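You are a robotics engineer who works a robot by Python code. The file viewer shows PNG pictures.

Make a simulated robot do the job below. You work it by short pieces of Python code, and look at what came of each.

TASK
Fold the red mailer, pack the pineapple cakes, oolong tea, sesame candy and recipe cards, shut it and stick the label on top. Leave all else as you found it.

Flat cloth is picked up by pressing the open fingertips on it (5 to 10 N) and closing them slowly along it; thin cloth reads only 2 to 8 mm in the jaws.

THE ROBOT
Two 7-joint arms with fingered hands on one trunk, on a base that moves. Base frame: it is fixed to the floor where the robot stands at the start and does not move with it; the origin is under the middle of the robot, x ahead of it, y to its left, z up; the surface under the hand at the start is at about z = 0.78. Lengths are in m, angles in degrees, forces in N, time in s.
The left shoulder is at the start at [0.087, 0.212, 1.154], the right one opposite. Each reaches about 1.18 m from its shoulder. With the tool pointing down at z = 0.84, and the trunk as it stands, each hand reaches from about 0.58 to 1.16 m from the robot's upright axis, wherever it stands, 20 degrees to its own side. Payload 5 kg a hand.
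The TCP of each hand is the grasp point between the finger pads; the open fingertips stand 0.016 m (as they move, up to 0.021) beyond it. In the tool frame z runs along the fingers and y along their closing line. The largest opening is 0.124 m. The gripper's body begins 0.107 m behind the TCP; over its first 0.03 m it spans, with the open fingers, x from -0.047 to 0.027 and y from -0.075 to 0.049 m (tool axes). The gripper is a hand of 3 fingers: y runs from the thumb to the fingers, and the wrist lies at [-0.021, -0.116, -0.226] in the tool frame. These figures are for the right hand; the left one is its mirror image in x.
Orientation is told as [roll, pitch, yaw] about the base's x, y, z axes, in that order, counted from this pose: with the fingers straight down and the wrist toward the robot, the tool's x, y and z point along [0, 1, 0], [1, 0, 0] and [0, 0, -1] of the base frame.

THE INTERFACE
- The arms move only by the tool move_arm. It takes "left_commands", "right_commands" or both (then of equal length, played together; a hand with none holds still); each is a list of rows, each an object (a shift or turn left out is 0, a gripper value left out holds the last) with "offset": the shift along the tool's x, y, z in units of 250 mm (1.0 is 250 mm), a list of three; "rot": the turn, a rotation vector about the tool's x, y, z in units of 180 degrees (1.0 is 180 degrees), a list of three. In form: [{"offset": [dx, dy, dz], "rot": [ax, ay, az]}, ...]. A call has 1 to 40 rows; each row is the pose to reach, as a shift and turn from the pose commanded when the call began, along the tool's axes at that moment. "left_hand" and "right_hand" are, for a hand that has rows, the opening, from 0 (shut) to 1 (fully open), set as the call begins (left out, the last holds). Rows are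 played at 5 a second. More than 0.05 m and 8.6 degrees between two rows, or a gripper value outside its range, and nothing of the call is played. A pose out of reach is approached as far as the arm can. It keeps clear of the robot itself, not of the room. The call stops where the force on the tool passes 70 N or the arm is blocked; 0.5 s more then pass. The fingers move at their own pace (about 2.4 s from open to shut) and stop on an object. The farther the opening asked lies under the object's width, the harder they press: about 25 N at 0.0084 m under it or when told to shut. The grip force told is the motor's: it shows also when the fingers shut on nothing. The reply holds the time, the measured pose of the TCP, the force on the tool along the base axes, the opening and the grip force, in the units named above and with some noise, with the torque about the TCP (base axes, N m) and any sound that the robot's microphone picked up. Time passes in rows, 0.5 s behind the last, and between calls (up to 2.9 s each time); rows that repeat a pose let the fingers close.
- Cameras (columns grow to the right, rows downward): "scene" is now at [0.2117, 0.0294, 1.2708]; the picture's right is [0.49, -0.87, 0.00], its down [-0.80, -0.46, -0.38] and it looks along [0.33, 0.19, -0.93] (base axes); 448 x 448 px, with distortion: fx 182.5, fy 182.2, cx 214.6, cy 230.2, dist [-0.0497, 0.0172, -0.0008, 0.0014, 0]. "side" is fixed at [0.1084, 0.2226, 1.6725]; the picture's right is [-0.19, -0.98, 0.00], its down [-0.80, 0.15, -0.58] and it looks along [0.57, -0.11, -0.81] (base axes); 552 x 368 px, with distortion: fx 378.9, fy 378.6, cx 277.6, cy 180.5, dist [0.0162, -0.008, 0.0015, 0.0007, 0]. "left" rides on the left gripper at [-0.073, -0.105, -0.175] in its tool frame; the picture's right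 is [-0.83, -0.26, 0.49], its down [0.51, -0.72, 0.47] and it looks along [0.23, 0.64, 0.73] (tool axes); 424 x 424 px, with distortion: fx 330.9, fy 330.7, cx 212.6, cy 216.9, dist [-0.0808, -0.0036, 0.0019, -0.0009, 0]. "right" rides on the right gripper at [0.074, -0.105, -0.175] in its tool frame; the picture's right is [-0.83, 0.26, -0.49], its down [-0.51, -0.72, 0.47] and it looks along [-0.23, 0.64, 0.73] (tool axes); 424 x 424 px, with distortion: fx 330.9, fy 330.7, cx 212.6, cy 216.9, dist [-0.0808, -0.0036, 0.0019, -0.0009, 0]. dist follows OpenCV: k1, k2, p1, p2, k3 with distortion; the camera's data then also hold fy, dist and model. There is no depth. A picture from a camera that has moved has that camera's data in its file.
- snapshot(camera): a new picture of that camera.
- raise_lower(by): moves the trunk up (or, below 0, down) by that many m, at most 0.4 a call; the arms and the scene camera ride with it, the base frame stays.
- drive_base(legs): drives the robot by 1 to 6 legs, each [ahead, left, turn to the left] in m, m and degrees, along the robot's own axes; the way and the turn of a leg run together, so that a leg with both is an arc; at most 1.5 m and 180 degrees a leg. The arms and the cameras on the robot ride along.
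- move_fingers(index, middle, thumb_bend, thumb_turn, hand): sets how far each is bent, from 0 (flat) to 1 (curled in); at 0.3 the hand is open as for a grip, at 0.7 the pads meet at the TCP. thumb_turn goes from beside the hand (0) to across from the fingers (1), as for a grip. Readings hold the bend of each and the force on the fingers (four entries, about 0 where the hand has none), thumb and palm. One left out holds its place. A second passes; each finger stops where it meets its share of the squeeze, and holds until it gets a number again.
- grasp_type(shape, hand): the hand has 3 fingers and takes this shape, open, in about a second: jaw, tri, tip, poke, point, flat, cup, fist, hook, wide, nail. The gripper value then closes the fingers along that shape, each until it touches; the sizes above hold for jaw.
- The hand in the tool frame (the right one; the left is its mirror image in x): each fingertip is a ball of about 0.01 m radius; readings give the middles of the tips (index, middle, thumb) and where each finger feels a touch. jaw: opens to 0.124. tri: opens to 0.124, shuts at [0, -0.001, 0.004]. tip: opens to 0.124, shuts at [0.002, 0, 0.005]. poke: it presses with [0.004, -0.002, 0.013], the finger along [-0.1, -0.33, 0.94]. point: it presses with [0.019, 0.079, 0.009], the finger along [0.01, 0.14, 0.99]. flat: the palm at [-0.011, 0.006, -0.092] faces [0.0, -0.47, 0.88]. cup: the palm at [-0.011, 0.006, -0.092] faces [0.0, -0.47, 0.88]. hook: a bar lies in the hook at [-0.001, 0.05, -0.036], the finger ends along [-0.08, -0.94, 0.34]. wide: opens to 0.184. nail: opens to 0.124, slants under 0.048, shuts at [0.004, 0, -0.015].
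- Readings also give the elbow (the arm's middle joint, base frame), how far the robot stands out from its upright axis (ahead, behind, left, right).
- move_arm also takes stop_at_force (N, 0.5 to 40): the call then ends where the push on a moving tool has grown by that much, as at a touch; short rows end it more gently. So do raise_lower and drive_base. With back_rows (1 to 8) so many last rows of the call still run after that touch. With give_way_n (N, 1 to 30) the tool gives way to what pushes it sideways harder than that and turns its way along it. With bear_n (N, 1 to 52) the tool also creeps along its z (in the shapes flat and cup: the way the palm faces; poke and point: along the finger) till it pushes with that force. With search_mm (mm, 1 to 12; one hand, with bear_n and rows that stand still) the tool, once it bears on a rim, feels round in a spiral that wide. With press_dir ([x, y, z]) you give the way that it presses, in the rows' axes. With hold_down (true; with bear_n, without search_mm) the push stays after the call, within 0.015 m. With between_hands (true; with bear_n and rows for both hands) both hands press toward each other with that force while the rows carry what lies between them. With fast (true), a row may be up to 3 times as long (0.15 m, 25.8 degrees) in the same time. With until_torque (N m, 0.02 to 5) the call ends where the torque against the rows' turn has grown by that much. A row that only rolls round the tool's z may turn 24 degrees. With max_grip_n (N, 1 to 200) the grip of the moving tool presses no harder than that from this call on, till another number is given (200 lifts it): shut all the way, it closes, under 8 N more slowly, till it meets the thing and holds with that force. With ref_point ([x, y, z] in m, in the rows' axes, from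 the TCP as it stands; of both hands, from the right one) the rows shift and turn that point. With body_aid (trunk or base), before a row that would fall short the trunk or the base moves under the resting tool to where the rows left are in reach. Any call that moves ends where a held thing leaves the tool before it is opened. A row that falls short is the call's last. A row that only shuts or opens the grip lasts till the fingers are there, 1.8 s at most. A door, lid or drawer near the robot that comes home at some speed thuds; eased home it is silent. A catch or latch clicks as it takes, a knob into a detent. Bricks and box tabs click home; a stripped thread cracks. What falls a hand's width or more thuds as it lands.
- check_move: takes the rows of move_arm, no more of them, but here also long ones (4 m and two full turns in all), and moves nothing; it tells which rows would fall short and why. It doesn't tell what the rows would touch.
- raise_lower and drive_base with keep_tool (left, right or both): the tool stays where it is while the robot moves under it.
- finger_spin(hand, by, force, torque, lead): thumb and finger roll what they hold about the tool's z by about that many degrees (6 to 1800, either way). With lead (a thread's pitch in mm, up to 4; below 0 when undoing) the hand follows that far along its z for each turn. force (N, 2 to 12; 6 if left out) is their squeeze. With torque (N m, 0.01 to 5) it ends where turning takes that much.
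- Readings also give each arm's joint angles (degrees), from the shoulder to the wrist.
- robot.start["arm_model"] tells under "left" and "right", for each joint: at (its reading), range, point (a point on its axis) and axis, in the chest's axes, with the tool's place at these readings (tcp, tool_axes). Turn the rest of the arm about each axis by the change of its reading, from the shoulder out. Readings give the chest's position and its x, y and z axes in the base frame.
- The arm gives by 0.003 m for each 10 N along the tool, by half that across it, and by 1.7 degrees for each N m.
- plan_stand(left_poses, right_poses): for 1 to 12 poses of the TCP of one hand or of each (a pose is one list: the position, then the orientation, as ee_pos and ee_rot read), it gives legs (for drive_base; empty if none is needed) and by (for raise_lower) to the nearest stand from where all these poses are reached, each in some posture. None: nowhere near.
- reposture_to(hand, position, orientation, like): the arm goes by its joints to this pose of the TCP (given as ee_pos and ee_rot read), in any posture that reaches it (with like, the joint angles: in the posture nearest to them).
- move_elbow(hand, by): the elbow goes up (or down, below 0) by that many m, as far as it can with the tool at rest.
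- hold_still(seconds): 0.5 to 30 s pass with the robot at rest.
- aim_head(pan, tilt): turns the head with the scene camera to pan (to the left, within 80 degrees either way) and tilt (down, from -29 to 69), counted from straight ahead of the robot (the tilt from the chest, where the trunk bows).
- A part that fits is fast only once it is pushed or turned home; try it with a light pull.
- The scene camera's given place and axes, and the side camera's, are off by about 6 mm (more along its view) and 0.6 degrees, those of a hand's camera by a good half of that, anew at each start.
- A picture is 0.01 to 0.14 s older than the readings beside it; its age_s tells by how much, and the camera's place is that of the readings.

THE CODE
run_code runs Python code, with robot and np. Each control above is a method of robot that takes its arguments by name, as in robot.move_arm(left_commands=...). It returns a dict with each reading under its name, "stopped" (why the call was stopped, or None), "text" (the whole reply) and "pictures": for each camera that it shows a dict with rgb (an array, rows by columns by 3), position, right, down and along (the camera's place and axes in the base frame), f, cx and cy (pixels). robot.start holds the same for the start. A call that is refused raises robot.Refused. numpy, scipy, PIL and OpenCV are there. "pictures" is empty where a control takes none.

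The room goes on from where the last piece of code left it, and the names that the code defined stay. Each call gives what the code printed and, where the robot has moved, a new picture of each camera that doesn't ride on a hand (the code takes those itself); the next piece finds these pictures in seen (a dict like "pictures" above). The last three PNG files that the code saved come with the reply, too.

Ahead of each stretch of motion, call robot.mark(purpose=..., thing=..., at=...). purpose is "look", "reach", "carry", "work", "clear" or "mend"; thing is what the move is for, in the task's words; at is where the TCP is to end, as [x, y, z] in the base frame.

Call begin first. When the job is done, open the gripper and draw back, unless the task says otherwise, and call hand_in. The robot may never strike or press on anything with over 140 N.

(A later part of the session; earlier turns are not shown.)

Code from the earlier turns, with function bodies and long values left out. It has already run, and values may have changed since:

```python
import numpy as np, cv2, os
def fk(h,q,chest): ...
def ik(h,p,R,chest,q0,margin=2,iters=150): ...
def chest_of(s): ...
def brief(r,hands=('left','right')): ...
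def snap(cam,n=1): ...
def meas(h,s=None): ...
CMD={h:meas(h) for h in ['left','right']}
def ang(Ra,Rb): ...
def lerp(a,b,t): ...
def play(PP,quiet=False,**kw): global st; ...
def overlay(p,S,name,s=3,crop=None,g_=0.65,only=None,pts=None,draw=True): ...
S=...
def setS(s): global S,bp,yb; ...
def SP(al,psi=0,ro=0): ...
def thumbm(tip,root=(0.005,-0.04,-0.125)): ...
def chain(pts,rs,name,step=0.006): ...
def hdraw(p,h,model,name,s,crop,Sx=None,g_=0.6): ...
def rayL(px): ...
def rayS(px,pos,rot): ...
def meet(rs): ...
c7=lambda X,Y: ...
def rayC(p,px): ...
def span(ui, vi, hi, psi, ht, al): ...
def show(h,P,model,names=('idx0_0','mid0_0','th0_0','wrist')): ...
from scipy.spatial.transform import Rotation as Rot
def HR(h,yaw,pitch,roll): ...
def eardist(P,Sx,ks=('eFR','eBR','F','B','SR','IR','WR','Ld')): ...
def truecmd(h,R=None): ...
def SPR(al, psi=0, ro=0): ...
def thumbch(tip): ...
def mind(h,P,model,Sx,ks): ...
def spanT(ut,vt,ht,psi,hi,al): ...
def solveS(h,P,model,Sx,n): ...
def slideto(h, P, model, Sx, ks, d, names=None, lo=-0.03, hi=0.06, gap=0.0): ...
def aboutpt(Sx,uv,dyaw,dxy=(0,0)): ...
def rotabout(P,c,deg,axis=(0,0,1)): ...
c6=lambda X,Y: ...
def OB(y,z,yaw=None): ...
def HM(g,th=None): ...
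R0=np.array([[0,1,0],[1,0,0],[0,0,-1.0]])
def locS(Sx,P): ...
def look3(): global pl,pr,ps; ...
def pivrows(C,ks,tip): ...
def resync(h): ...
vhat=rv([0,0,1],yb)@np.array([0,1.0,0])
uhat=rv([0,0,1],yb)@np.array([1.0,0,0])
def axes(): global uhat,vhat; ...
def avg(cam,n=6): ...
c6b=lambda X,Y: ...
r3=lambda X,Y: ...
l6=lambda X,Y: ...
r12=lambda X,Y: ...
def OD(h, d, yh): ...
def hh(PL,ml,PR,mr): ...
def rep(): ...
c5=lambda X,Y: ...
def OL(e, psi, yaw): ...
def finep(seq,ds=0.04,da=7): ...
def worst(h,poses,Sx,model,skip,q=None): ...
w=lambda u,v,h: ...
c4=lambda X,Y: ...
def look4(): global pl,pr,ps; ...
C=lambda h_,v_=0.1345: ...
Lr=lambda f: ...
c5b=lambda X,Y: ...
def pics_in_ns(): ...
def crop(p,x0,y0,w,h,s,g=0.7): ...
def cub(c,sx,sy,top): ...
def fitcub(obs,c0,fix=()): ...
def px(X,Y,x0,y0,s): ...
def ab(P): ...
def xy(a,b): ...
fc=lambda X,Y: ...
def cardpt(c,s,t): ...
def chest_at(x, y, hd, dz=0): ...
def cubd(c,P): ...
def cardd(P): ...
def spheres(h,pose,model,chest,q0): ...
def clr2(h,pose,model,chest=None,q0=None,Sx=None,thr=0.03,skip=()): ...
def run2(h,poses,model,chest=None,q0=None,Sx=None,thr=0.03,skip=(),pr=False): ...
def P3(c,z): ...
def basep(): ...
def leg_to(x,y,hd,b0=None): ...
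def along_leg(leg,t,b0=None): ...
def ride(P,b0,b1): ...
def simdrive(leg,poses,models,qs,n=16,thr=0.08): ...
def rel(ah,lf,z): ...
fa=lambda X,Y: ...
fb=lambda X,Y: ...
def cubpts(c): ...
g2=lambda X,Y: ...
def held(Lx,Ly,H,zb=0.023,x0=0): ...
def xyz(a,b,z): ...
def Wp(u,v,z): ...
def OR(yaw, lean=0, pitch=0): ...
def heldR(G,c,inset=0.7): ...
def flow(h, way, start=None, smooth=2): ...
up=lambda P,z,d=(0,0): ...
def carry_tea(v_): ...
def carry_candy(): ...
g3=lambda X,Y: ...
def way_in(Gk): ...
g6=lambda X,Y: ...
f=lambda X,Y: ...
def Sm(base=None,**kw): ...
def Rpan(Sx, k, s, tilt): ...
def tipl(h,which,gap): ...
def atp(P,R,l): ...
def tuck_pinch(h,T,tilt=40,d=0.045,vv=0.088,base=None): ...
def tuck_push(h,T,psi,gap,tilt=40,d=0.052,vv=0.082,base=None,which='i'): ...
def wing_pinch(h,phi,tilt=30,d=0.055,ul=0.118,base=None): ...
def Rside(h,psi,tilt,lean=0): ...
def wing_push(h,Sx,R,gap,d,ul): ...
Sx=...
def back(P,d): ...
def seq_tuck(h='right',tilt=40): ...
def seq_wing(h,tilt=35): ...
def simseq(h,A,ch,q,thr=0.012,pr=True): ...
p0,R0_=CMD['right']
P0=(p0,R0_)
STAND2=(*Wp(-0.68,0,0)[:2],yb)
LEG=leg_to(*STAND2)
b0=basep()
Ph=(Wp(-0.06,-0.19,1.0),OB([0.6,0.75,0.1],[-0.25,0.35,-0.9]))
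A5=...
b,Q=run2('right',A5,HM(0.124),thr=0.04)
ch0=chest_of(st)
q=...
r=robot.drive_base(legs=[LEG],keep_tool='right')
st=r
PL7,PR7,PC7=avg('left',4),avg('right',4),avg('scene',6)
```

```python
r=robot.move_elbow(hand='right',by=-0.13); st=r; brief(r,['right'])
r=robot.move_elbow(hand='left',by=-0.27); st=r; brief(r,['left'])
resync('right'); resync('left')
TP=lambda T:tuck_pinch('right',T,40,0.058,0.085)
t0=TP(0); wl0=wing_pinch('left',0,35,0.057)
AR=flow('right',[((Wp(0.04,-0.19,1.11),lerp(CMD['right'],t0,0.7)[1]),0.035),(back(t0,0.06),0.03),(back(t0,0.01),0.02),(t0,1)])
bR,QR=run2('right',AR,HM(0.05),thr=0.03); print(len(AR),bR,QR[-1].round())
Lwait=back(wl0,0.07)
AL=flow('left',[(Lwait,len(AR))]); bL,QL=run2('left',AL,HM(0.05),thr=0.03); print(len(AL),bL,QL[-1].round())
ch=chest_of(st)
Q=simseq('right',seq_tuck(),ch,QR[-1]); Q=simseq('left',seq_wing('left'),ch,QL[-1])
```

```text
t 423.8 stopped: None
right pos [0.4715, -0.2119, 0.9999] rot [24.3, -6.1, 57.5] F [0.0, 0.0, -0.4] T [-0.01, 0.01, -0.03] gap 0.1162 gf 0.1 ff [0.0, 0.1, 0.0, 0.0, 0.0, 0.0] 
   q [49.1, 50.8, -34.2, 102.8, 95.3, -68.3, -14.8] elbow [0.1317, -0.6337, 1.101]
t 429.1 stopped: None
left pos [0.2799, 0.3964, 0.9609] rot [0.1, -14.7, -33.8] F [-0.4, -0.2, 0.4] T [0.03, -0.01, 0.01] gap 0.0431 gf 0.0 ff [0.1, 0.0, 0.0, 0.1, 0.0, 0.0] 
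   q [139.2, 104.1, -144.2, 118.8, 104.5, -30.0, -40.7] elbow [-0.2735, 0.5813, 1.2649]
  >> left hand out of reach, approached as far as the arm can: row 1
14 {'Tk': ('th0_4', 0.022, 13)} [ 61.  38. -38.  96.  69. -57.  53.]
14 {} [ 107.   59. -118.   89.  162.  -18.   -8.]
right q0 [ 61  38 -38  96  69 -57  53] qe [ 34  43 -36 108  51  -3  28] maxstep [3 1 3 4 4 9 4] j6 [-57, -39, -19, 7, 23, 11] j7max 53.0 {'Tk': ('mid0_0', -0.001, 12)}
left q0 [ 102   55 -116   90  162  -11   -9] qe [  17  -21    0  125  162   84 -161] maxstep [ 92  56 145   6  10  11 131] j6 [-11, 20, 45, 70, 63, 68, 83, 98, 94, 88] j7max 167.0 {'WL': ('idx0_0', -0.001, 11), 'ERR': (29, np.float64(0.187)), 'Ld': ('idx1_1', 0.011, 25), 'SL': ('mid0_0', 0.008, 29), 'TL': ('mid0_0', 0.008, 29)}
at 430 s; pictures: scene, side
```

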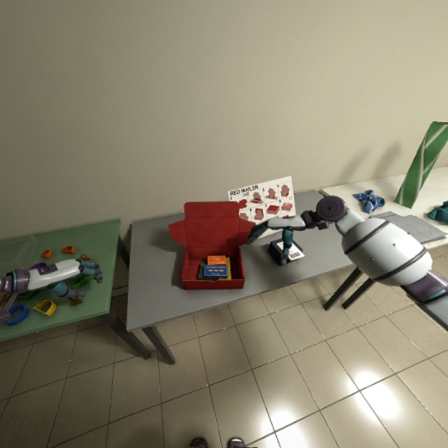

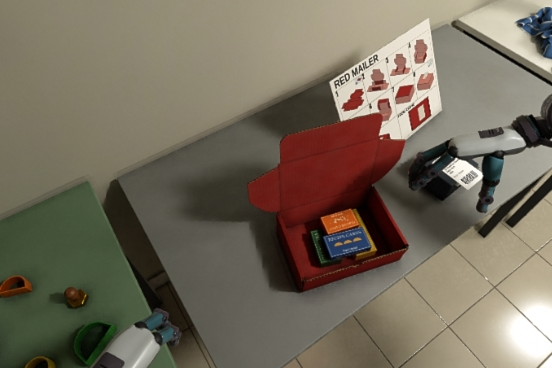

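```python
ch=chest_of(st); qa=np.array(st['left_joint angles'])
Lwait=back(wl0,0.09)
qb,e,_=ik('left',*Lwait,ch,np.array([44,44,-30,95,82,-47,36.])); print(qb.round(),e)
for t in np.linspace(0,1,11):
    q=qa+(qb-qa)*t; p,R,pts,_=fk('left',q,ch)
    b,_,_=clr2('left',(p,R),HM(0.05),ch,q,thr=0.1); print(round(t,1),p.round(3),pts[3].round(2),b)
def R2rpy(R):
    for seq in('xyz',):
        e=Rot.from_matrix(R@R0.T).as_euler(seq,degrees=True)
    return e
print(R2rpy(meas('left')[1]),st['left_ee_rot'],R2rpy(meas('right')[1]),st['right_ee_rot'])
```

```text
[ 48.  48. -26.  89.  90. -53.  31.] 0.0001942901152408783
0.0 [0.278 0.398 0.962] [-0.27  0.58  1.27] {}
0.1 [0.306 0.43  0.99 ] [-0.24  0.59  1.3 ] {}
0.2 [0.343 0.439 1.018] [-0.2   0.6   1.33] {}
0.3 [0.387 0.428 1.042] [-0.15  0.6   1.34] {}
0.4 [0.431 0.401 1.061] [-0.11  0.6   1.34] {}
0.5 [0.472 0.362 1.072] [-0.06  0.59  1.32] {}
0.6 [0.508 0.321 1.079] [-0.02  0.58  1.29] {}
0.7 [0.536 0.284 1.081] [0.01 0.56 1.25] {'WL': ('idx0_0', 0.097)}
0.8 [0.558 0.258 1.076] [0.02 0.54 1.2 ] {'WL': ('idx0_0', 0.081)}
0.9 [0.573 0.249 1.063] [0.03 0.52 1.14] {'WL': ('mid0_0', 0.068)}
1.0 [0.578 0.259 1.036] [0.01 0.49 1.09] {'WL': ('idx0_0', 0.062)}
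[  0.1 -14.7 -33.8] [0.1, -14.7, -33.8] [24.3 -6.  57.6] [24.3, -6.0, 57.6]
at 430 s; pictures: none, as the robot has not moved
```

```python
robot.mark(purpose='reach',thing='red mailer: left lid wing',at=Lwait[0].round(3).tolist())
r=robot.reposture_to(hand='left',position=Lwait[0].tolist(),orientation=R2rpy(Lwait[1]).tolist(),like=qb.tolist()); st=r; brief(r,['left'])
resync('left'); print(CMD['left'][0]-Lwait[0],ang(CMD['left'][1],Lwait[1]))
robot.mark(purpose='reach',thing='red mailer: tuck flap',at=t0[0].round(3).tolist())
r=play({'right':AR},right_hand=0.3)
pr=snap('right'); overlay(pr,S,'c.png',2.5,None,0.6)
```

```text
t 436.9 stopped: None
left pos [0.5787, 0.2593, 1.0356] rot [-55.0, 5.0, 7.2] F [-0.6, 0.5, -0.5] T [0.05, -0.01, -0.03] gap 0.0431 gf 0.1 ff [0.0, 0.1, 0.0, 0.0, 0.0, 0.1] 
   q [48.1, 47.7, -25.9, 88.2, 90.0, -53.0, 30.1] elbow [0.0134, 0.4872, 1.0851]
[-2.11787987e-04 -1.19913635e-05 -3.49747371e-04] 0.2228000992920854
t 440.9 stopped: None
right pos [0.6277, -0.0787, 1.0952] rot [50.0, 5.1, 7.7] F [0.4, -0.6, -1.0] T [-0.02, -0.03, 0.01] gap 0.0361 gf 0.2 ff [0.1, 0.0, 0.0, 0.0, 0.0, 0.0] 
   q [60.0, 37.2, -37.4, 96.0, 68.8, -57.2, 52.9] elbow [0.218, -0.5356, 1.0924]
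  >> right joints allow a turn about the tool's z of: [150.0, -180.0]
at 441 s; pictures: scene, side, c.png
```

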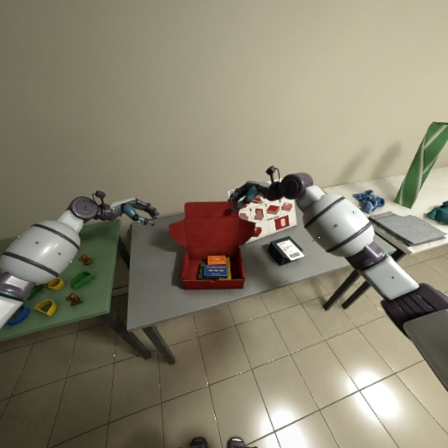

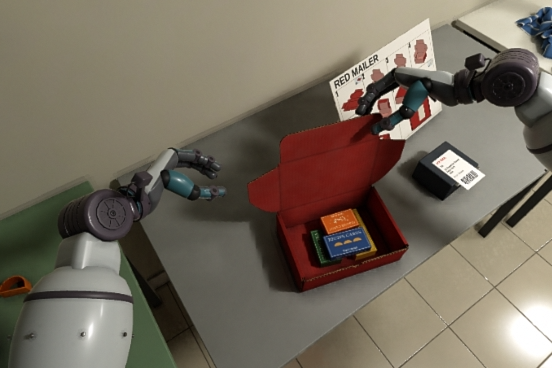

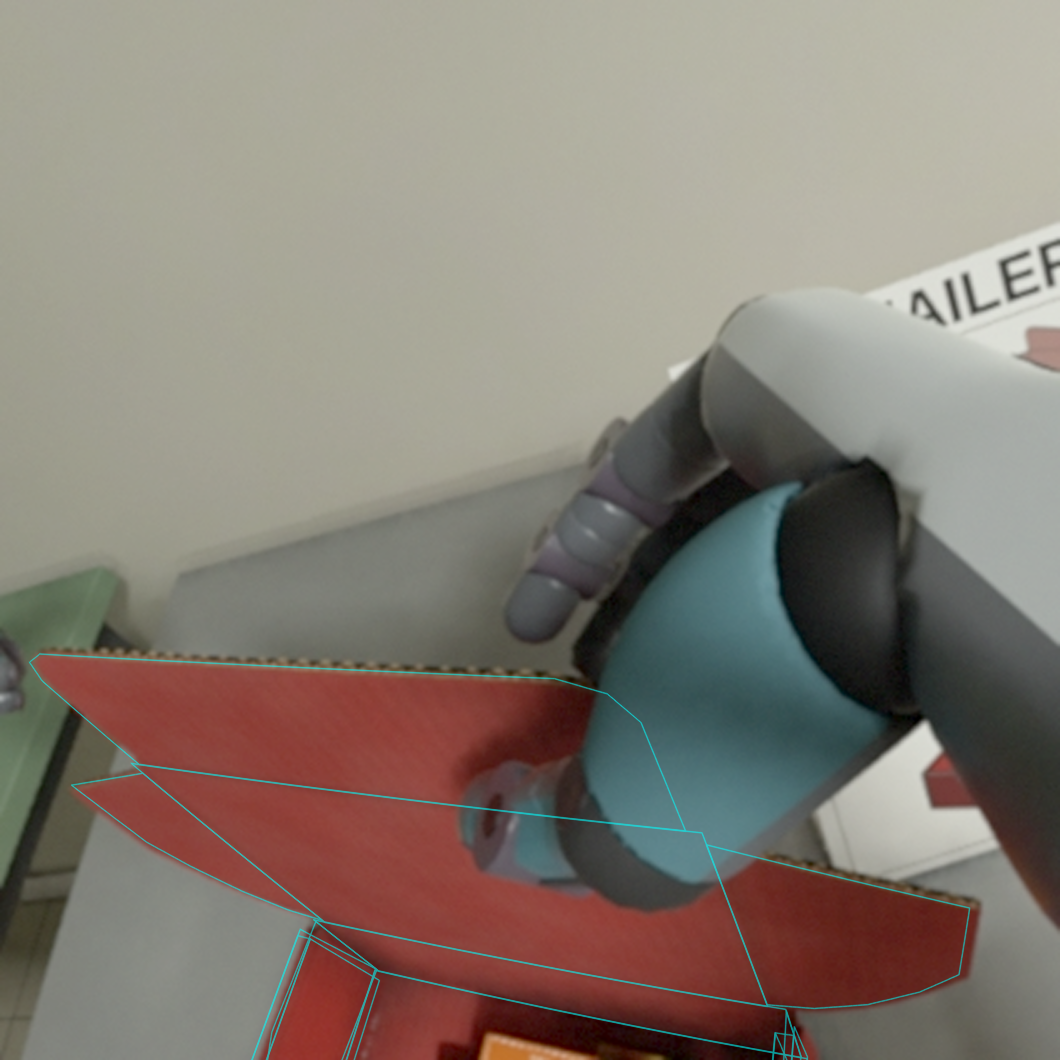

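```python
r=play({'right':[t0]},right_hand=0.0,max_grip_n=20); print(r['right_touch'])
robot.mark(purpose='work',thing='red mailer: crease the tuck flap',at=TP(75)[0].round(3).tolist())
r=play({'right':[TP(T) for T in(3,8,14,20,27,34,41,48,55,62,69,75)]}); print(r['right_touch'])
pl=snap('left'); ps=snap('side')
overlay(ps,Sm(Tk=75),'a.png',5,(220,100,460,310),0.55); overlay(pl,Sm(Tk=75),'c.png',2.5,None,0.6)
```

```text
t 443.3 stopped: None
right pos [0.6277, -0.0777, 1.0929] rot [50.0, 5.1, 7.4] F [0.8, -0.3, 0.5] T [0.04, 0.03, -0.07] gap 0.0001 gf 20.3 ff [14.3, 4.3, 0.1, 0.1, 18.7, 0.0] 
   q [60.0, 37.2, -37.4, 96.0, 68.7, -57.2, 53.1] elbow [0.2178, -0.535, 1.0868]
  >> right joints allow a turn about the tool's z of: [150.0, -180.0]
[[0.0088, 0.0008, 0.0048], [-0.0161, 0.0, 0.0043], [-0.0003, -0.0026, 0.0033]]
t 446.2 stopped: None
right pos [0.5643, -0.087, 1.0574] rot [50.1, -70.1, 7.1] F [-1.0, 2.7, 4.2] T [0.09, 0.01, 0.01] gap 0.0001 gf 20.3 ff [16.8, 4.9, 0.1, 0.0, 18.0, 0.1] 
   q [39.3, 43.1, -44.7, 100.2, 39.1, 24.4, 25.6] elbow [0.0987, -0.5875, 1.0245]
  >> right joints allow a turn about the tool's z of: [160.0, -240.0]
[[0.0078, 0.0029, 0.0049], [-0.0153, 0.0005, 0.0035], [0.0, -0.001, 0.0025]]
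at 446 s; pictures: scene, side, a.png, c.png
```

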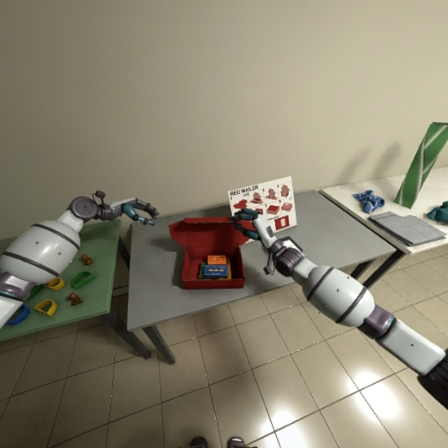

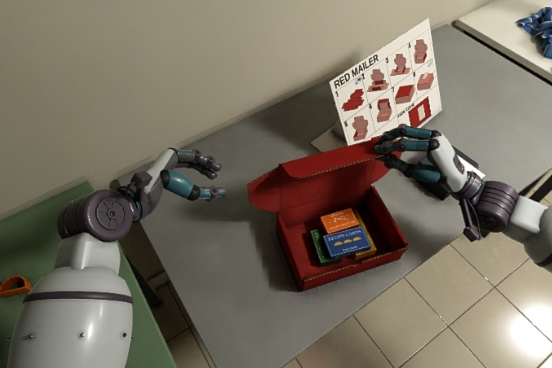

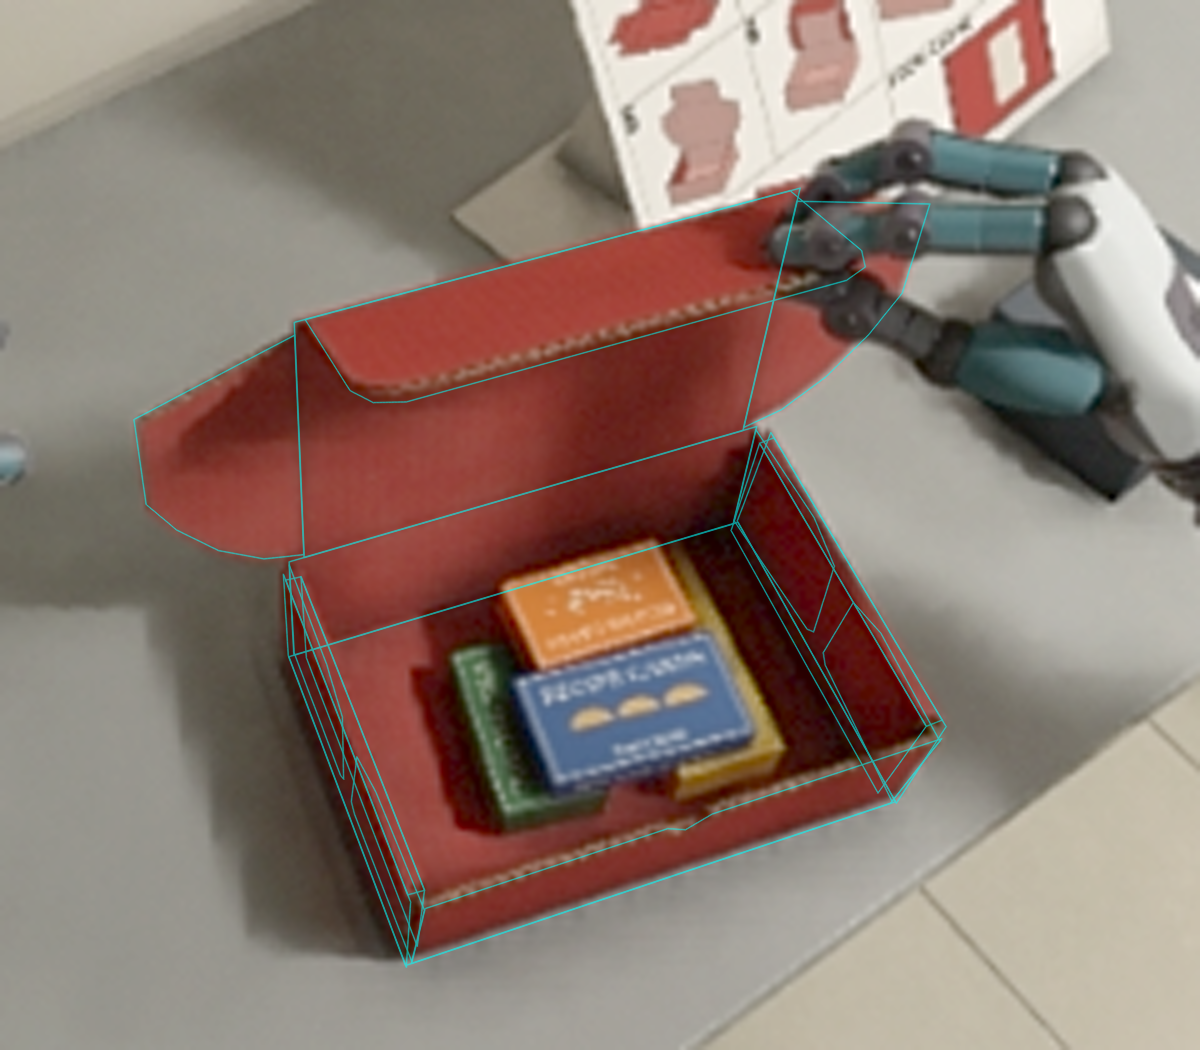

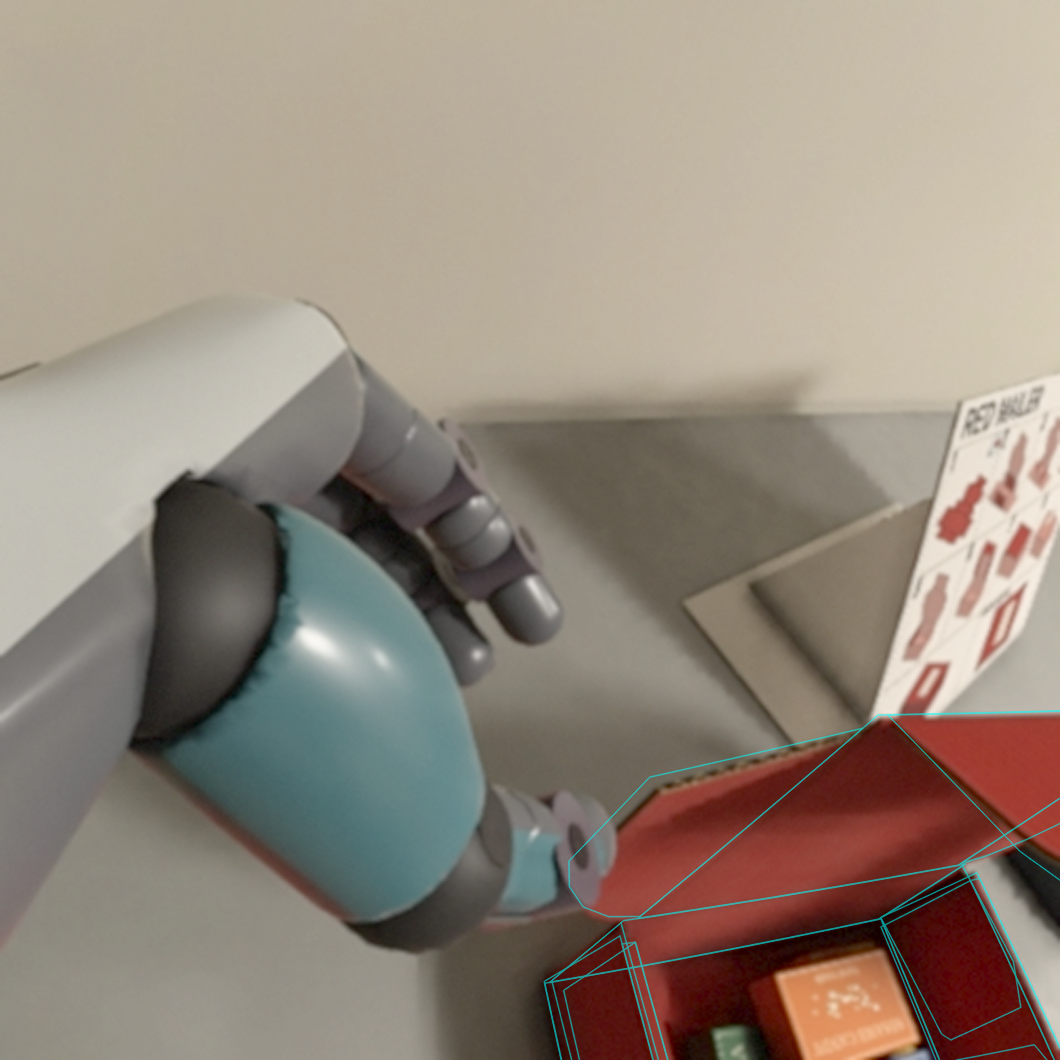

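```python
ch=chest_of(st)
A=[(TP(T),Sm(Tk=T),0.003) for T in(81,88,95,102,108,110)]
Q=simseq('right',A,ch,np.array(st['right_joint angles']),thr=0.06)
wr0=wing_pinch('right',0,35,0.057)
RB=[TP(T) for T in(104,97,90,83,76,69,62,55)]
a=RB[-1]
T_=flow('right',[((a[0]-a[1][:,2]*0.02-0.035*vhat+[0,0,0.004],lerp(a,wr0,0.12)[1]),2),((Wp(0.08,-0.215,1.07),lerp(a,wr0,0.6)[1]),0.035),(back(wr0,0.055),0.025),(back(wr0,0.01),0.02),(wr0,1)],start=a)
Q2=simseq('right',[(P,Sm(Tk=T),0.04) for P,T in zip(RB,(85,80,72,65,60,55,53,53))],ch,Q[-1],thr=0.02)
for i,P in enumerate(T_):
    b,q,e=clr2('right',P,HM(0.04),ch,Q2[-1] if i==0 else q,Sm(Tk=53),0.03); print(i,q.round(),b)
```

```text
right q0 [ 40  42 -47  96  36  32  25] qe [ 44  34 -50  76  21  65  18] maxstep [1 2 1 5 4 8 2] j6 [32, 56] j7max 25.0 {'Ld': ('mid0_0', 0.035, 0), 'WR': ('mid0_0', 0.041, 5), 'Tk': ('idx0_0', -0.0, 0), 'SR': ('cam', 0.02, 5), 'table': ('w0', 0.033, 5), 'F': ('cam', 0.025, 5), 'eFR': ('cam', 0.025, 5), 'TR': ('cam', 0.02, 5), 'IR': ('cam', 0.028, 5), 'disp': ('w0', 0.044, 5)}
right q0 [ 43  36 -49  81  23  58  20] qe [ 39  43 -38 106  49  -1  30] maxstep [1 2 3 5 4 9 2] j6 [58, 34, 9] j7max 30.0 {'Tk': ('idx0_0', -0.004, 0)}
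0 [ 40.  47. -38. 108.  52.  -2.  32.] {'Tk': ('mid0_0', 0.017)}
1 [ 42.  51. -40. 108.  56.  -4.  35.] {'Tk': ('idx0_0', 0.023)}
2 [ 47.  55. -45. 107.  61.  -5.  38.] {}
3 [ 56.  60. -56. 106.  70.  -4.  39.] {}
4 [ 68.  63. -69. 103.  98.  -4.  22.] {}
5 [ 67.  62. -66. 100. 103. -12.  21.] {}
6 [ 69.  61. -67.  97. 106. -18.  23.] {}
7 [ 71.  59. -68.  93. 108. -24.  25.] {}
8 [ 72.  57. -69.  90. 109. -28.  27.] {'WR': ('idx0_0', 0.028)}
9 [ 72.  56. -70.  88. 109. -29.  28.] {'WR': ('idx0_0', 0.022)}
10 [ 72.  55. -70.  88. 108. -29.  29.] {'WR': ('idx0_0', 0.018)}
11 [ 72.  54. -71.  88. 107. -28.  30.] {'WR': ('idx0_0', 0.018)}
12 [ 72.  54. -72.  89. 106. -27.  31.] {'WR': ('th0_4', 0.018)}
at 446 s; pictures: none, as the robot has not moved
```

```python
r=play({'right':[TP(T) for T in(81,88,95,102,107,110)]}); print(r['right_touch'])
ps=snap('side'); overlay(ps,Sm(Tk=108),'a.png',5,(220,100,460,310),0.55)
ch=chest_of(st)
Q2=simseq('right',[(P,Sm(Tk=T),0.04) for P,T in zip(RB,(85,80,72,65,60,55,53,53))],ch,np.array(st['right_joint angles']),thr=0.02)
T_=flow('right',[((a[0]-a[1][:,2]*0.025-0.03*vhat+[0,0,0.012],TP(38)[1]),3),((Wp(0.075,-0.19,1.085),TP(8)[1]),0.03),(back(wr0,0.055),0.025),(back(wr0,0.01),0.02),(wr0,1)],start=a)
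for i,P in enumerate(T_):
    b,q,e=clr2('right',P,HM(0.04),ch,Q2[-1] if i==0 else q,Sm(Tk=53),0.03); print(i,q.round(),b)
```

```text
t 447.7 stopped: None
right pos [0.5625, -0.0859, 1.0222] rot [-131.9, -74.8, -170.7] F [-1.5, 0.2, 3.3] T [0.09, -0.01, 0.01] gap 0.0001 gf 20.0 ff [16.7, 4.8, 0.0, 0.0, 18.3, 0.1] 
   q [43.4, 33.4, -49.0, 76.5, 20.2, 65.3, 18.6] elbow [0.1357, -0.514, 0.994]
  >> right joints allow a turn about the tool's z of: [90.0, -160.0]
[[0.0081, 0.0017, 0.0044], [-0.015, 0.0008, 0.0037], [-0.0008, -0.001, 0.0025]]
right q0 [ 42  35 -49  81  23  58  20] qe [ 39  43 -38 106  48  -1  31] maxstep [1 2 3 5 4 9 2] j6 [58, 34, 8] j7max 31.0 {'Tk': ('idx0_0', -0.004, 0)}
0 [ 39.  45. -36. 108.  51.  -7.  33.] {'Tk': ('mid0_0', 0.018)}
1 [ 40.  47. -35. 110.  54. -13.  36.] {'Tk': ('th0_0', 0.018)}
2 [ 42.  49. -35. 110.  58. -18.  39.] {'Tk': ('th0_0', 0.026)}
3 [ 45.  51. -36. 110.  63. -23.  41.] {}
4 [ 49.  53. -38. 108.  69. -29.  42.] {}
5 [ 52.  53. -39. 105.  75. -35.  43.] {}
6 [ 54.  53. -40. 102.  79. -40.  42.] {}
7 [ 55.  52. -40.  98.  83. -42.  40.] {}
8 [ 55.  51. -40.  95.  87. -43.  37.] {}
9 [ 55.  50. -40.  92.  90. -44.  35.] {'WR': ('mid0_0', 0.027)}
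10 [ 54.  49. -40.  89.  91. -44.  33.] {'WR': ('idx0_0', 0.027)}
11 [ 54.  48. -40.  88.  91. -44.  33.] {'WR': ('idx0_0', 0.021)}
12 [ 54.  47. -41.  88.  90. -43.  33.] {'WR': ('idx0_0', 0.018)}
13 [ 54.  46. -42.  88.  89. -43.  34.] {'WR': ('idx0_0', 0.018)}
14 [ 54.  46. -42.  89.  88. -42.  35.] {'WR': ('th0_4', 0.018)}
at 448 s; pictures: scene, side, a.png
```

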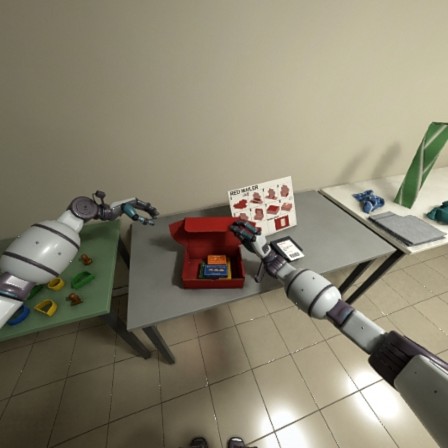

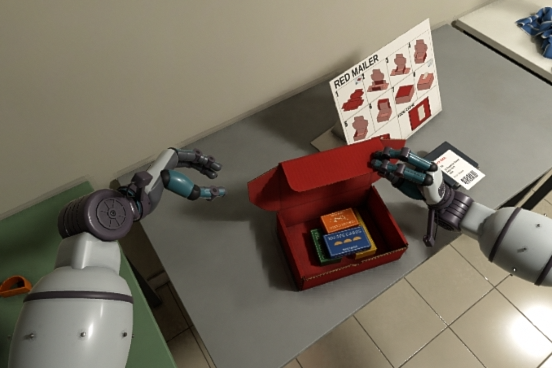

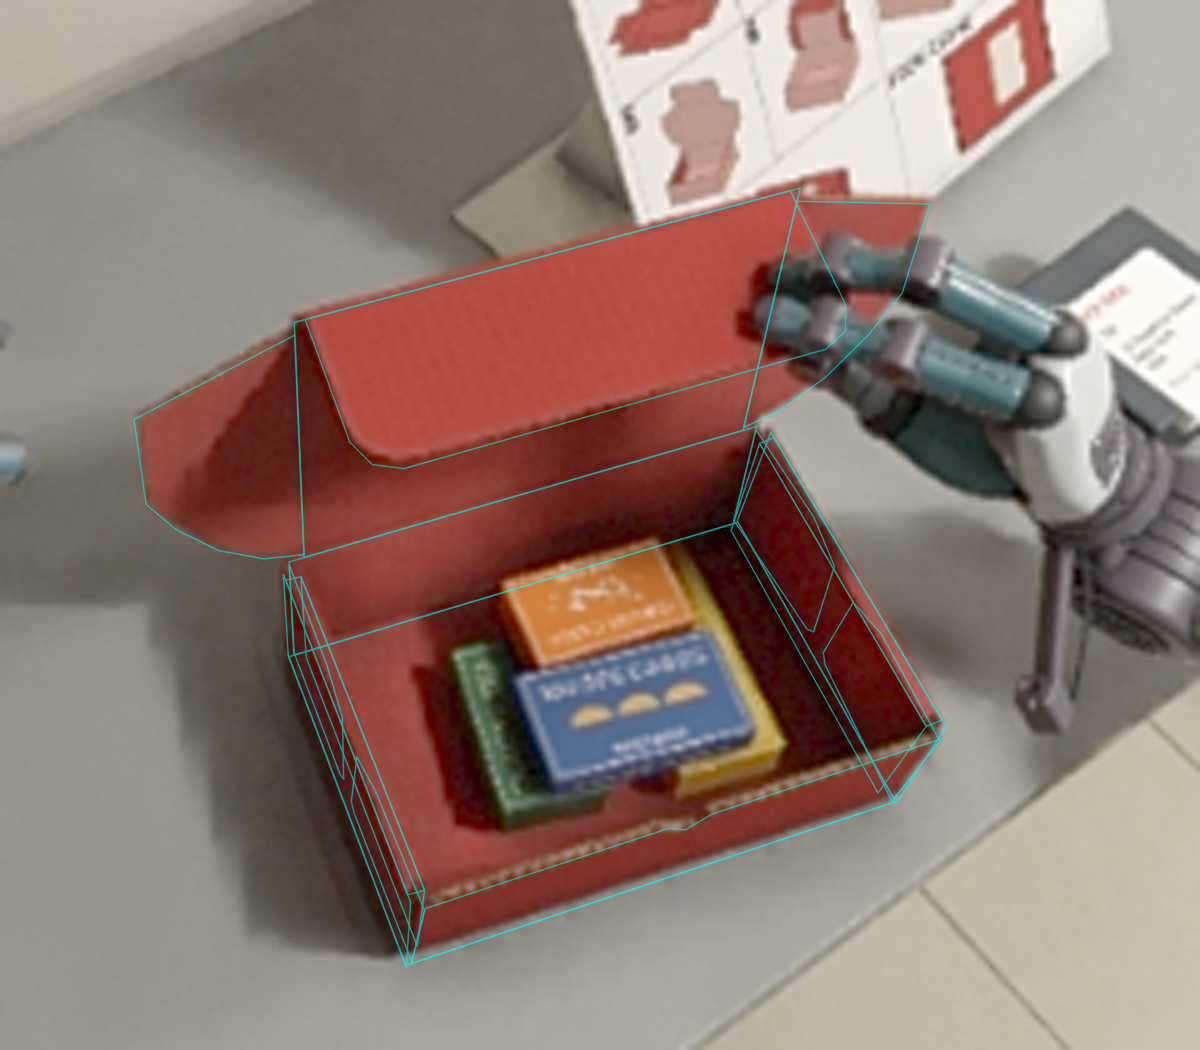

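```python
PRr=RB+T_; n=len(PRr)
PLl=[CMD['left']]*(n-7)+flow('left',[(back(wl0,0.012),6),(wl0,1)])
robot.mark(purpose='reach',thing='red mailer: both lid wings',at=wr0[0].round(3).tolist())
r=play({'left':PLl,'right':PRr},right_hand=0.3,left_hand=0.28)
pl=snap('left'); pr=snap('right'); ps=snap('side')
overlay(ps,Sm(Tk=52),'a.png',5,(220,100,460,310),0.55); overlay(pl,Sm(Tk=52),'b.png',2.5,None,0.6); overlay(pr,Sm(Tk=52),'c.png',2.5,None,0.6)
```

```text
t 453.5 stopped: None
left pos [0.583, 0.1853, 0.9853] rot [-55.0, 5.1, 7.6] F [0.6, 1.0, 1.2] T [0.01, 0.0, -0.01] gap 0.0349 gf 0.0 ff [0.0, 0.0, 0.0, 0.1, 0.0, 0.0] 
   q [46.1, 43.0, -29.6, 90.4, 81.9, -47.8, 35.2] elbow [0.0194, 0.4566, 1.0529]
right pos [0.6295, -0.1718, 0.9835] rot [54.9, 5.2, 7.6] F [-0.3, -0.1, 0.5] T [-0.02, 0.01, -0.02] gap 0.0388 gf 0.0 ff [0.0, 0.0, 0.0, 0.0, 0.0, 0.1] 
   q [52.5, 45.0, -40.1, 88.7, 86.9, -43.3, 34.7] elbow [0.1632, -0.5952, 1.082]
  >> left joints allow a turn about the tool's z of: [130.0, -170.0]
  >> right joints allow a turn about the tool's z of: [170.0, -120.0]
at 453 s; pictures: scene, side, a.png, b.png, c.png
```

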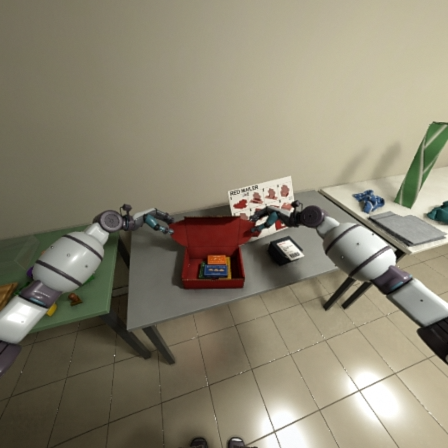

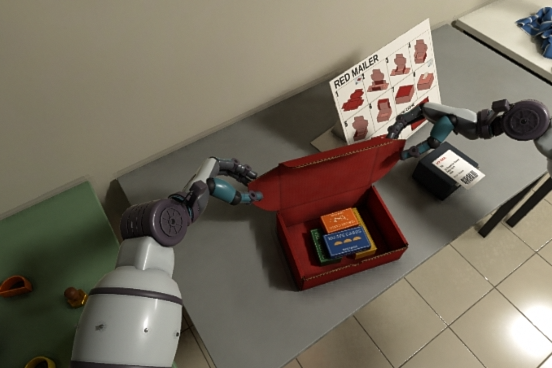

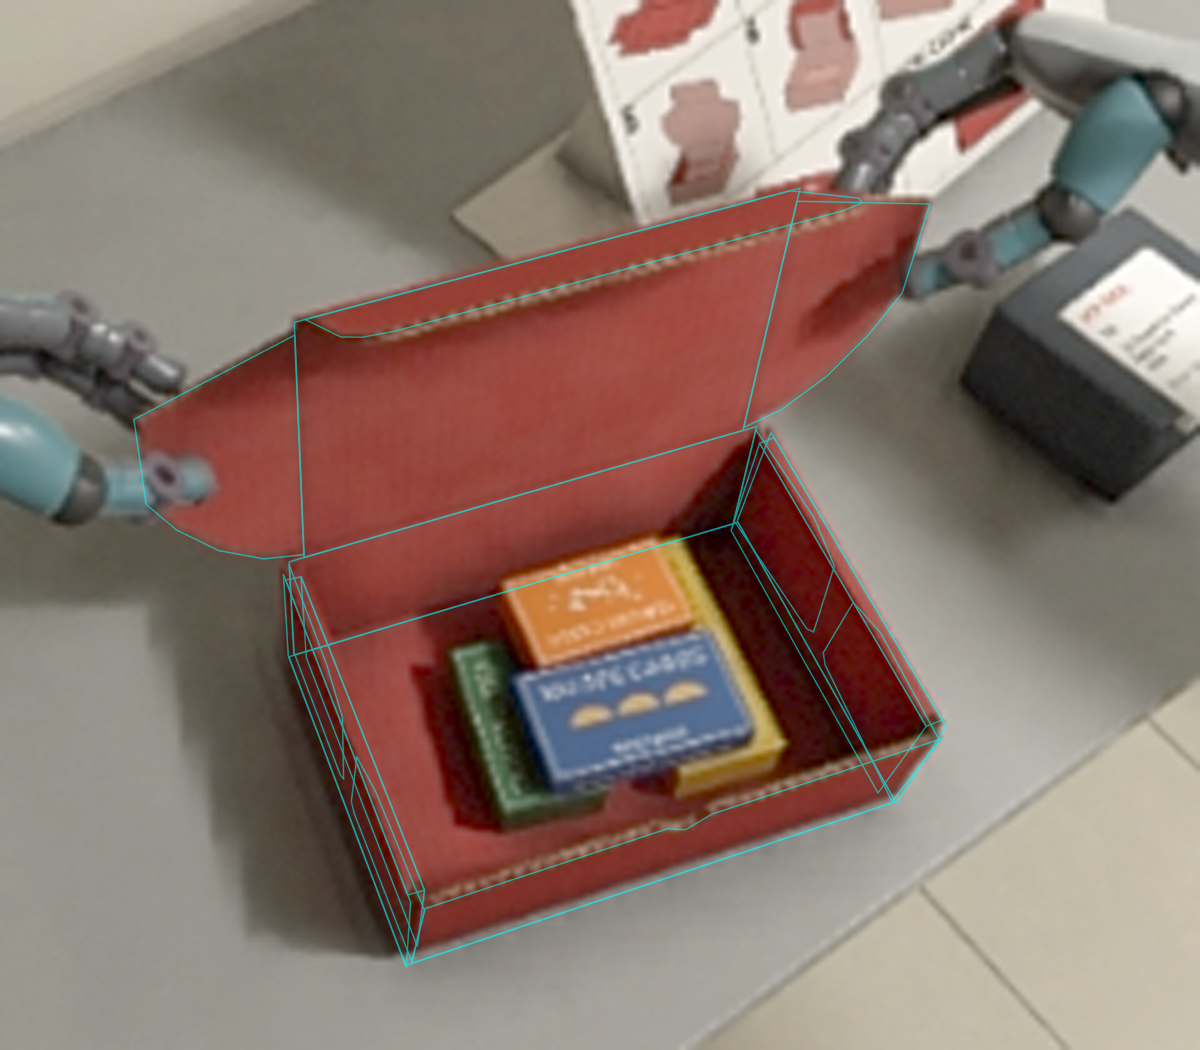

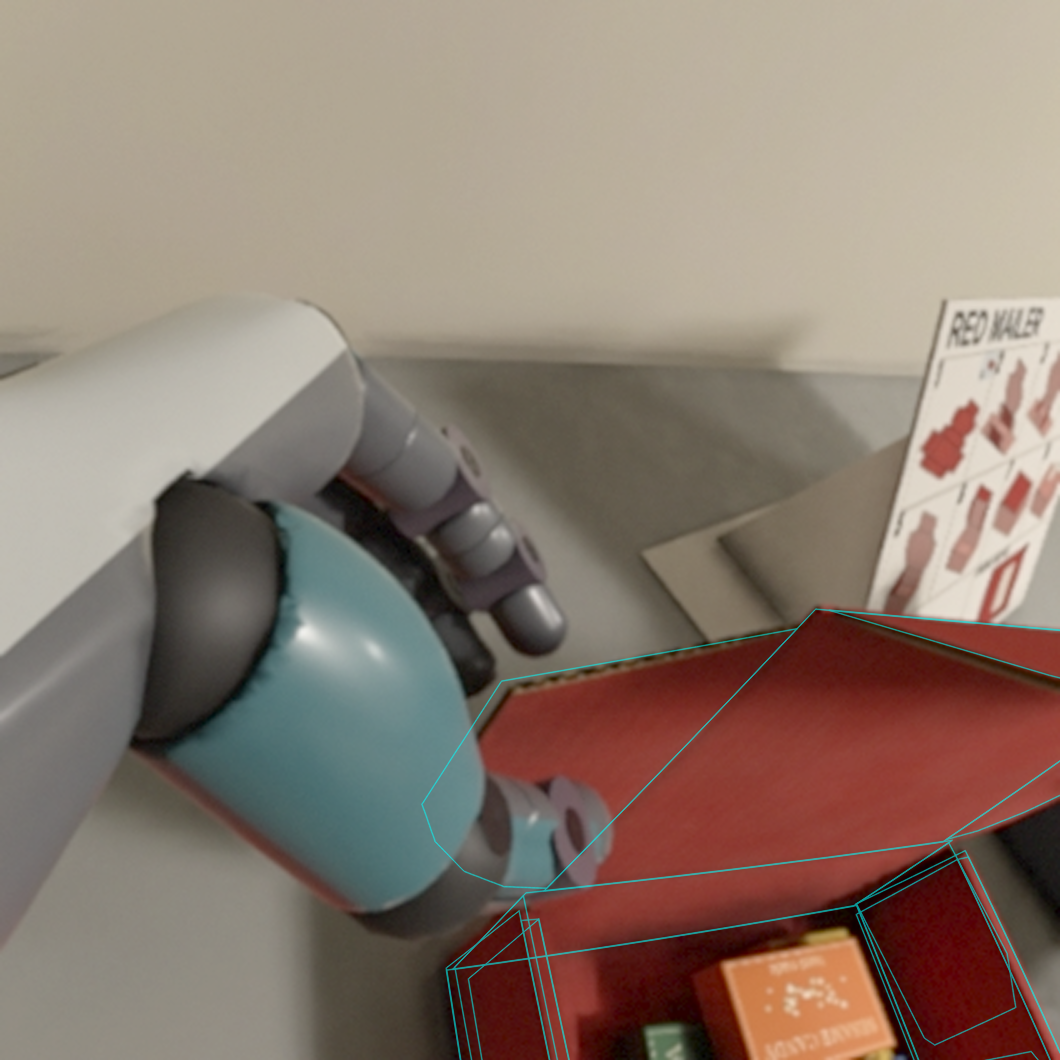

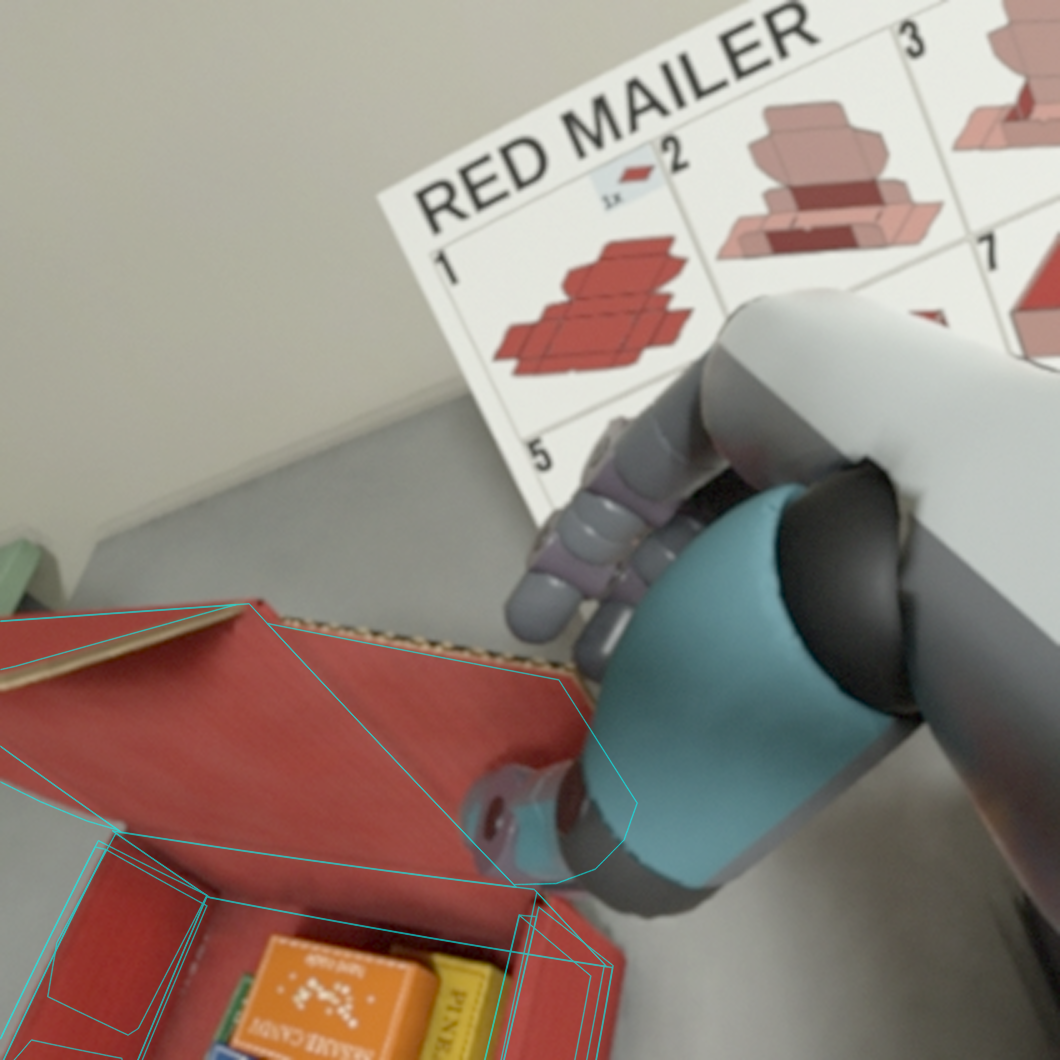

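```python
setS(dict(S,x=S['x']+0.0015,y=S['y']-0.0025,Tk=55)); axes()
WPn=lambda h,p:wing_pinch(h,p,35,0.057)
print([ (p,hh(WPn('left',p),HM(0.003),WPn('right',p),HM(0.003))) for p in(60,65,68)])
r=play({h:[WPn(h,0)] for h in('left','right')},left_hand=0.0,right_hand=0.0,max_grip_n=18); print(r['left_touch'],r['right_touch'])
robot.mark(purpose='work',thing='red mailer: fold both lid wings in',at=WPn('right',66)[0].round(3).tolist())
r=play({h:[WPn(h,p) for p in(3,8,14,20,27,34,41,48,55,61,66)] for h in('left','right')}); print(r['left_touch'],r['right_touch'])
pl=snap('left'); pr=snap('right'); ps=snap('side')
Sx=Sm(Wg=66); overlay(ps,Sx,'a.png',5,(220,100,460,310),0.55); overlay(pl,Sx,'b.png',2.5,None,0.6); overlay(pr,Sx,'c.png',2.5,None,0.6)
```

```text
[(60, (0.174, 'cam', 'cam')), (65, (0.141, 'cam', 'cam')), (68, (0.113, 'wrist', 'wrist'))]
t 454.1 stopped: None
left pos [0.5867, 0.184, 0.985] rot [-55.0, 5.1, 7.6] F [0.3, -0.2, -0.3] T [0.01, 0.01, -0.02] gap 0.0265 gf 0.0 ff [0.0, 0.0, 0.1, 0.1, 0.1, 0.1] 
   q [46.4, 42.7, -29.8, 90.2, 81.6, -47.9, 35.4] elbow [0.029, 0.4544, 1.0538]
right pos [0.6325, -0.1733, 0.9835] rot [54.9, 5.2, 7.6] F [0.1, 0.0, 0.3] T [0.0, -0.01, 0.01] gap 0.0304 gf 0.1 ff [0.0, 0.0, 0.0, 0.0, 0.0, 0.0] 
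   q [52.6, 45.0, -39.9, 88.3, 87.3, -43.5, 34.2] elbow [0.1626, -0.5929, 1.0837]
  >> left joints allow a turn about the tool's z of: [130.0, -170.0]
  >> right joints allow a turn about the tool's z of: [160.0, -120.0]
Traceback (most recent call last):
  File "code229", line 4, in <module>
    r=play({h:[WPn(h,0)] for h in('left','right')},left_hand=0.0,right_hand=0.0,max_grip_n=18); print(r['left_touch'],r['right_touch'])
                                                                                                      ~^^^^^^^^^^^^^^
KeyError: 'left_touch'
at 455 s; pictures: scene, side
```

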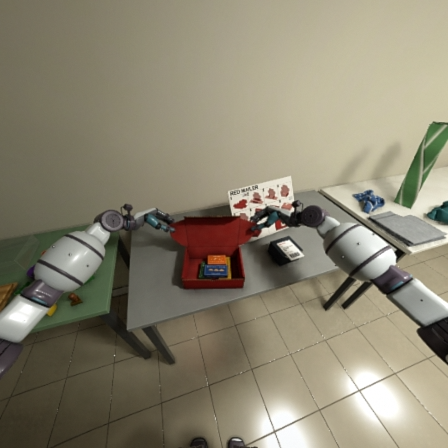

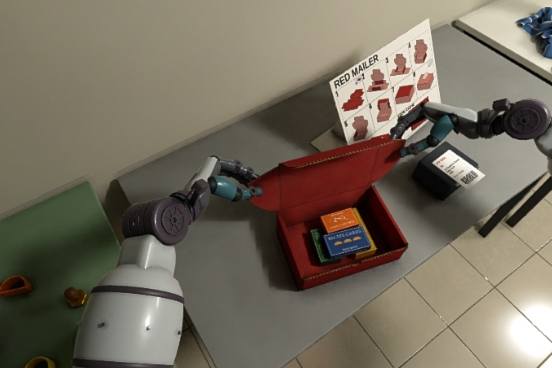

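```python
r=play({h:[CMD[h]] for h in('left','right')},left_hand=0.0,right_hand=0.0,max_grip_n=18); print(r.get('left_touch'),r.get('right_touch'))
assert r['left_finger forces'][4]>5 and r['right_finger forces'][4]>5
robot.mark(purpose='work',thing='red mailer: fold both lid wings in',at=WPn('right',68)[0].round(3).tolist())
r=play({h:[WPn(h,p) for p in(3,8,14,20,27,34,41,48,55,62,68)] for h in('left','right')}); print(r.get('left_touch'),r.get('right_touch'))
pl=snap('left'); pr=snap('right'); ps=snap('side')
Sx=Sm(Wg=68); overlay(ps,Sx,'a.png',5,(220,100,460,310),0.55); overlay(pl,Sx,'b.png',2.5,None,0.6); overlay(pr,Sx,'c.png',2.5,None,0.6)
```

```text
t 455.8 stopped: None
left pos [0.5866, 0.1842, 0.985] rot [-54.9, 5.1, 7.7] F [0.9, 0.2, -0.1] T [-0.03, 0.02, 0.03] gap 0.0 gf 17.5 ff [12.6, 3.6, 0.0, 0.1, 15.5, 0.0] 
   q [46.4, 42.7, -29.8, 90.2, 81.6, -47.8, 35.5] elbow [0.029, 0.4544, 1.0538]
right pos [0.6322, -0.173, 0.9835] rot [54.7, 5.2, 7.6] F [-0.8, -0.3, -0.5] T [-0.05, -0.09, 0.04] gap 0.001 gf 17.8 ff [6.4, 7.5, 0.0, 0.0, 14.4, 0.1] 
   q [52.6, 45.0, -40.0, 88.4, 87.2, -43.5, 34.2] elbow [0.1626, -0.5929, 1.0837]
  >> left joints allow a turn about the tool's z of: [130.0, -170.0]
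  >> right joints allow a turn about the tool's z of: [160.0, -120.0]
[[-0.0083, -0.0002, 0.006], [0.0149, -0.0007, 0.0046], [0.0, -0.0031, 0.0029]] [[0.0078, -0.0008, 0.0045], [-0.0153, -0.0003, 0.0051], [-0.0002, -0.0044, 0.0035]]
t 458.4 stopped: None
left pos [0.5337, 0.14, 0.9906] rot [-50.2, 1.8, 76.0] F [0.5, 3.5, -1.0] T [0.01, 0.04, 0.02] gap 0.0 gf 18.0 ff [13.5, 5.2, 0.0, 0.1, 15.8, 0.0] 
   q [30.9, 18.1, -27.0, 118.3, -20.7, -86.7, 113.1] elbow [-0.0111, 0.2742, 0.9151]
right pos [0.5718, -0.1457, 0.9915] rot [50.5, 1.8, -60.9] F [-0.2, -2.4, 1.2] T [-0.08, 0.01, 0.03] gap 0.0006 gf 17.9 ff [8.3, 9.0, 0.0, 0.0, 15.8, 0.0] 
   q [35.7, 23.5, -34.6, 117.3, -16.6, -88.0, 120.1] elbow [0.0976, -0.4513, 0.941]
  >> left joints allow a turn about the tool's z of: [360.0, -80.0]
  >> right joints allow a turn about the tool's z of: [80.0, -360.0]
[[-0.0087, 0.0009, 0.0053], [0.0152, 0.0007, 0.0043], [-0.0009, -0.0026, 0.0038]] [[0.0095, 0.0001, 0.0038], [-0.0166, -0.0013, 0.005], [0.001, -0.0046, 0.0029]]
at 458 s; pictures: scene, side, a.png, b.png, c.png
```

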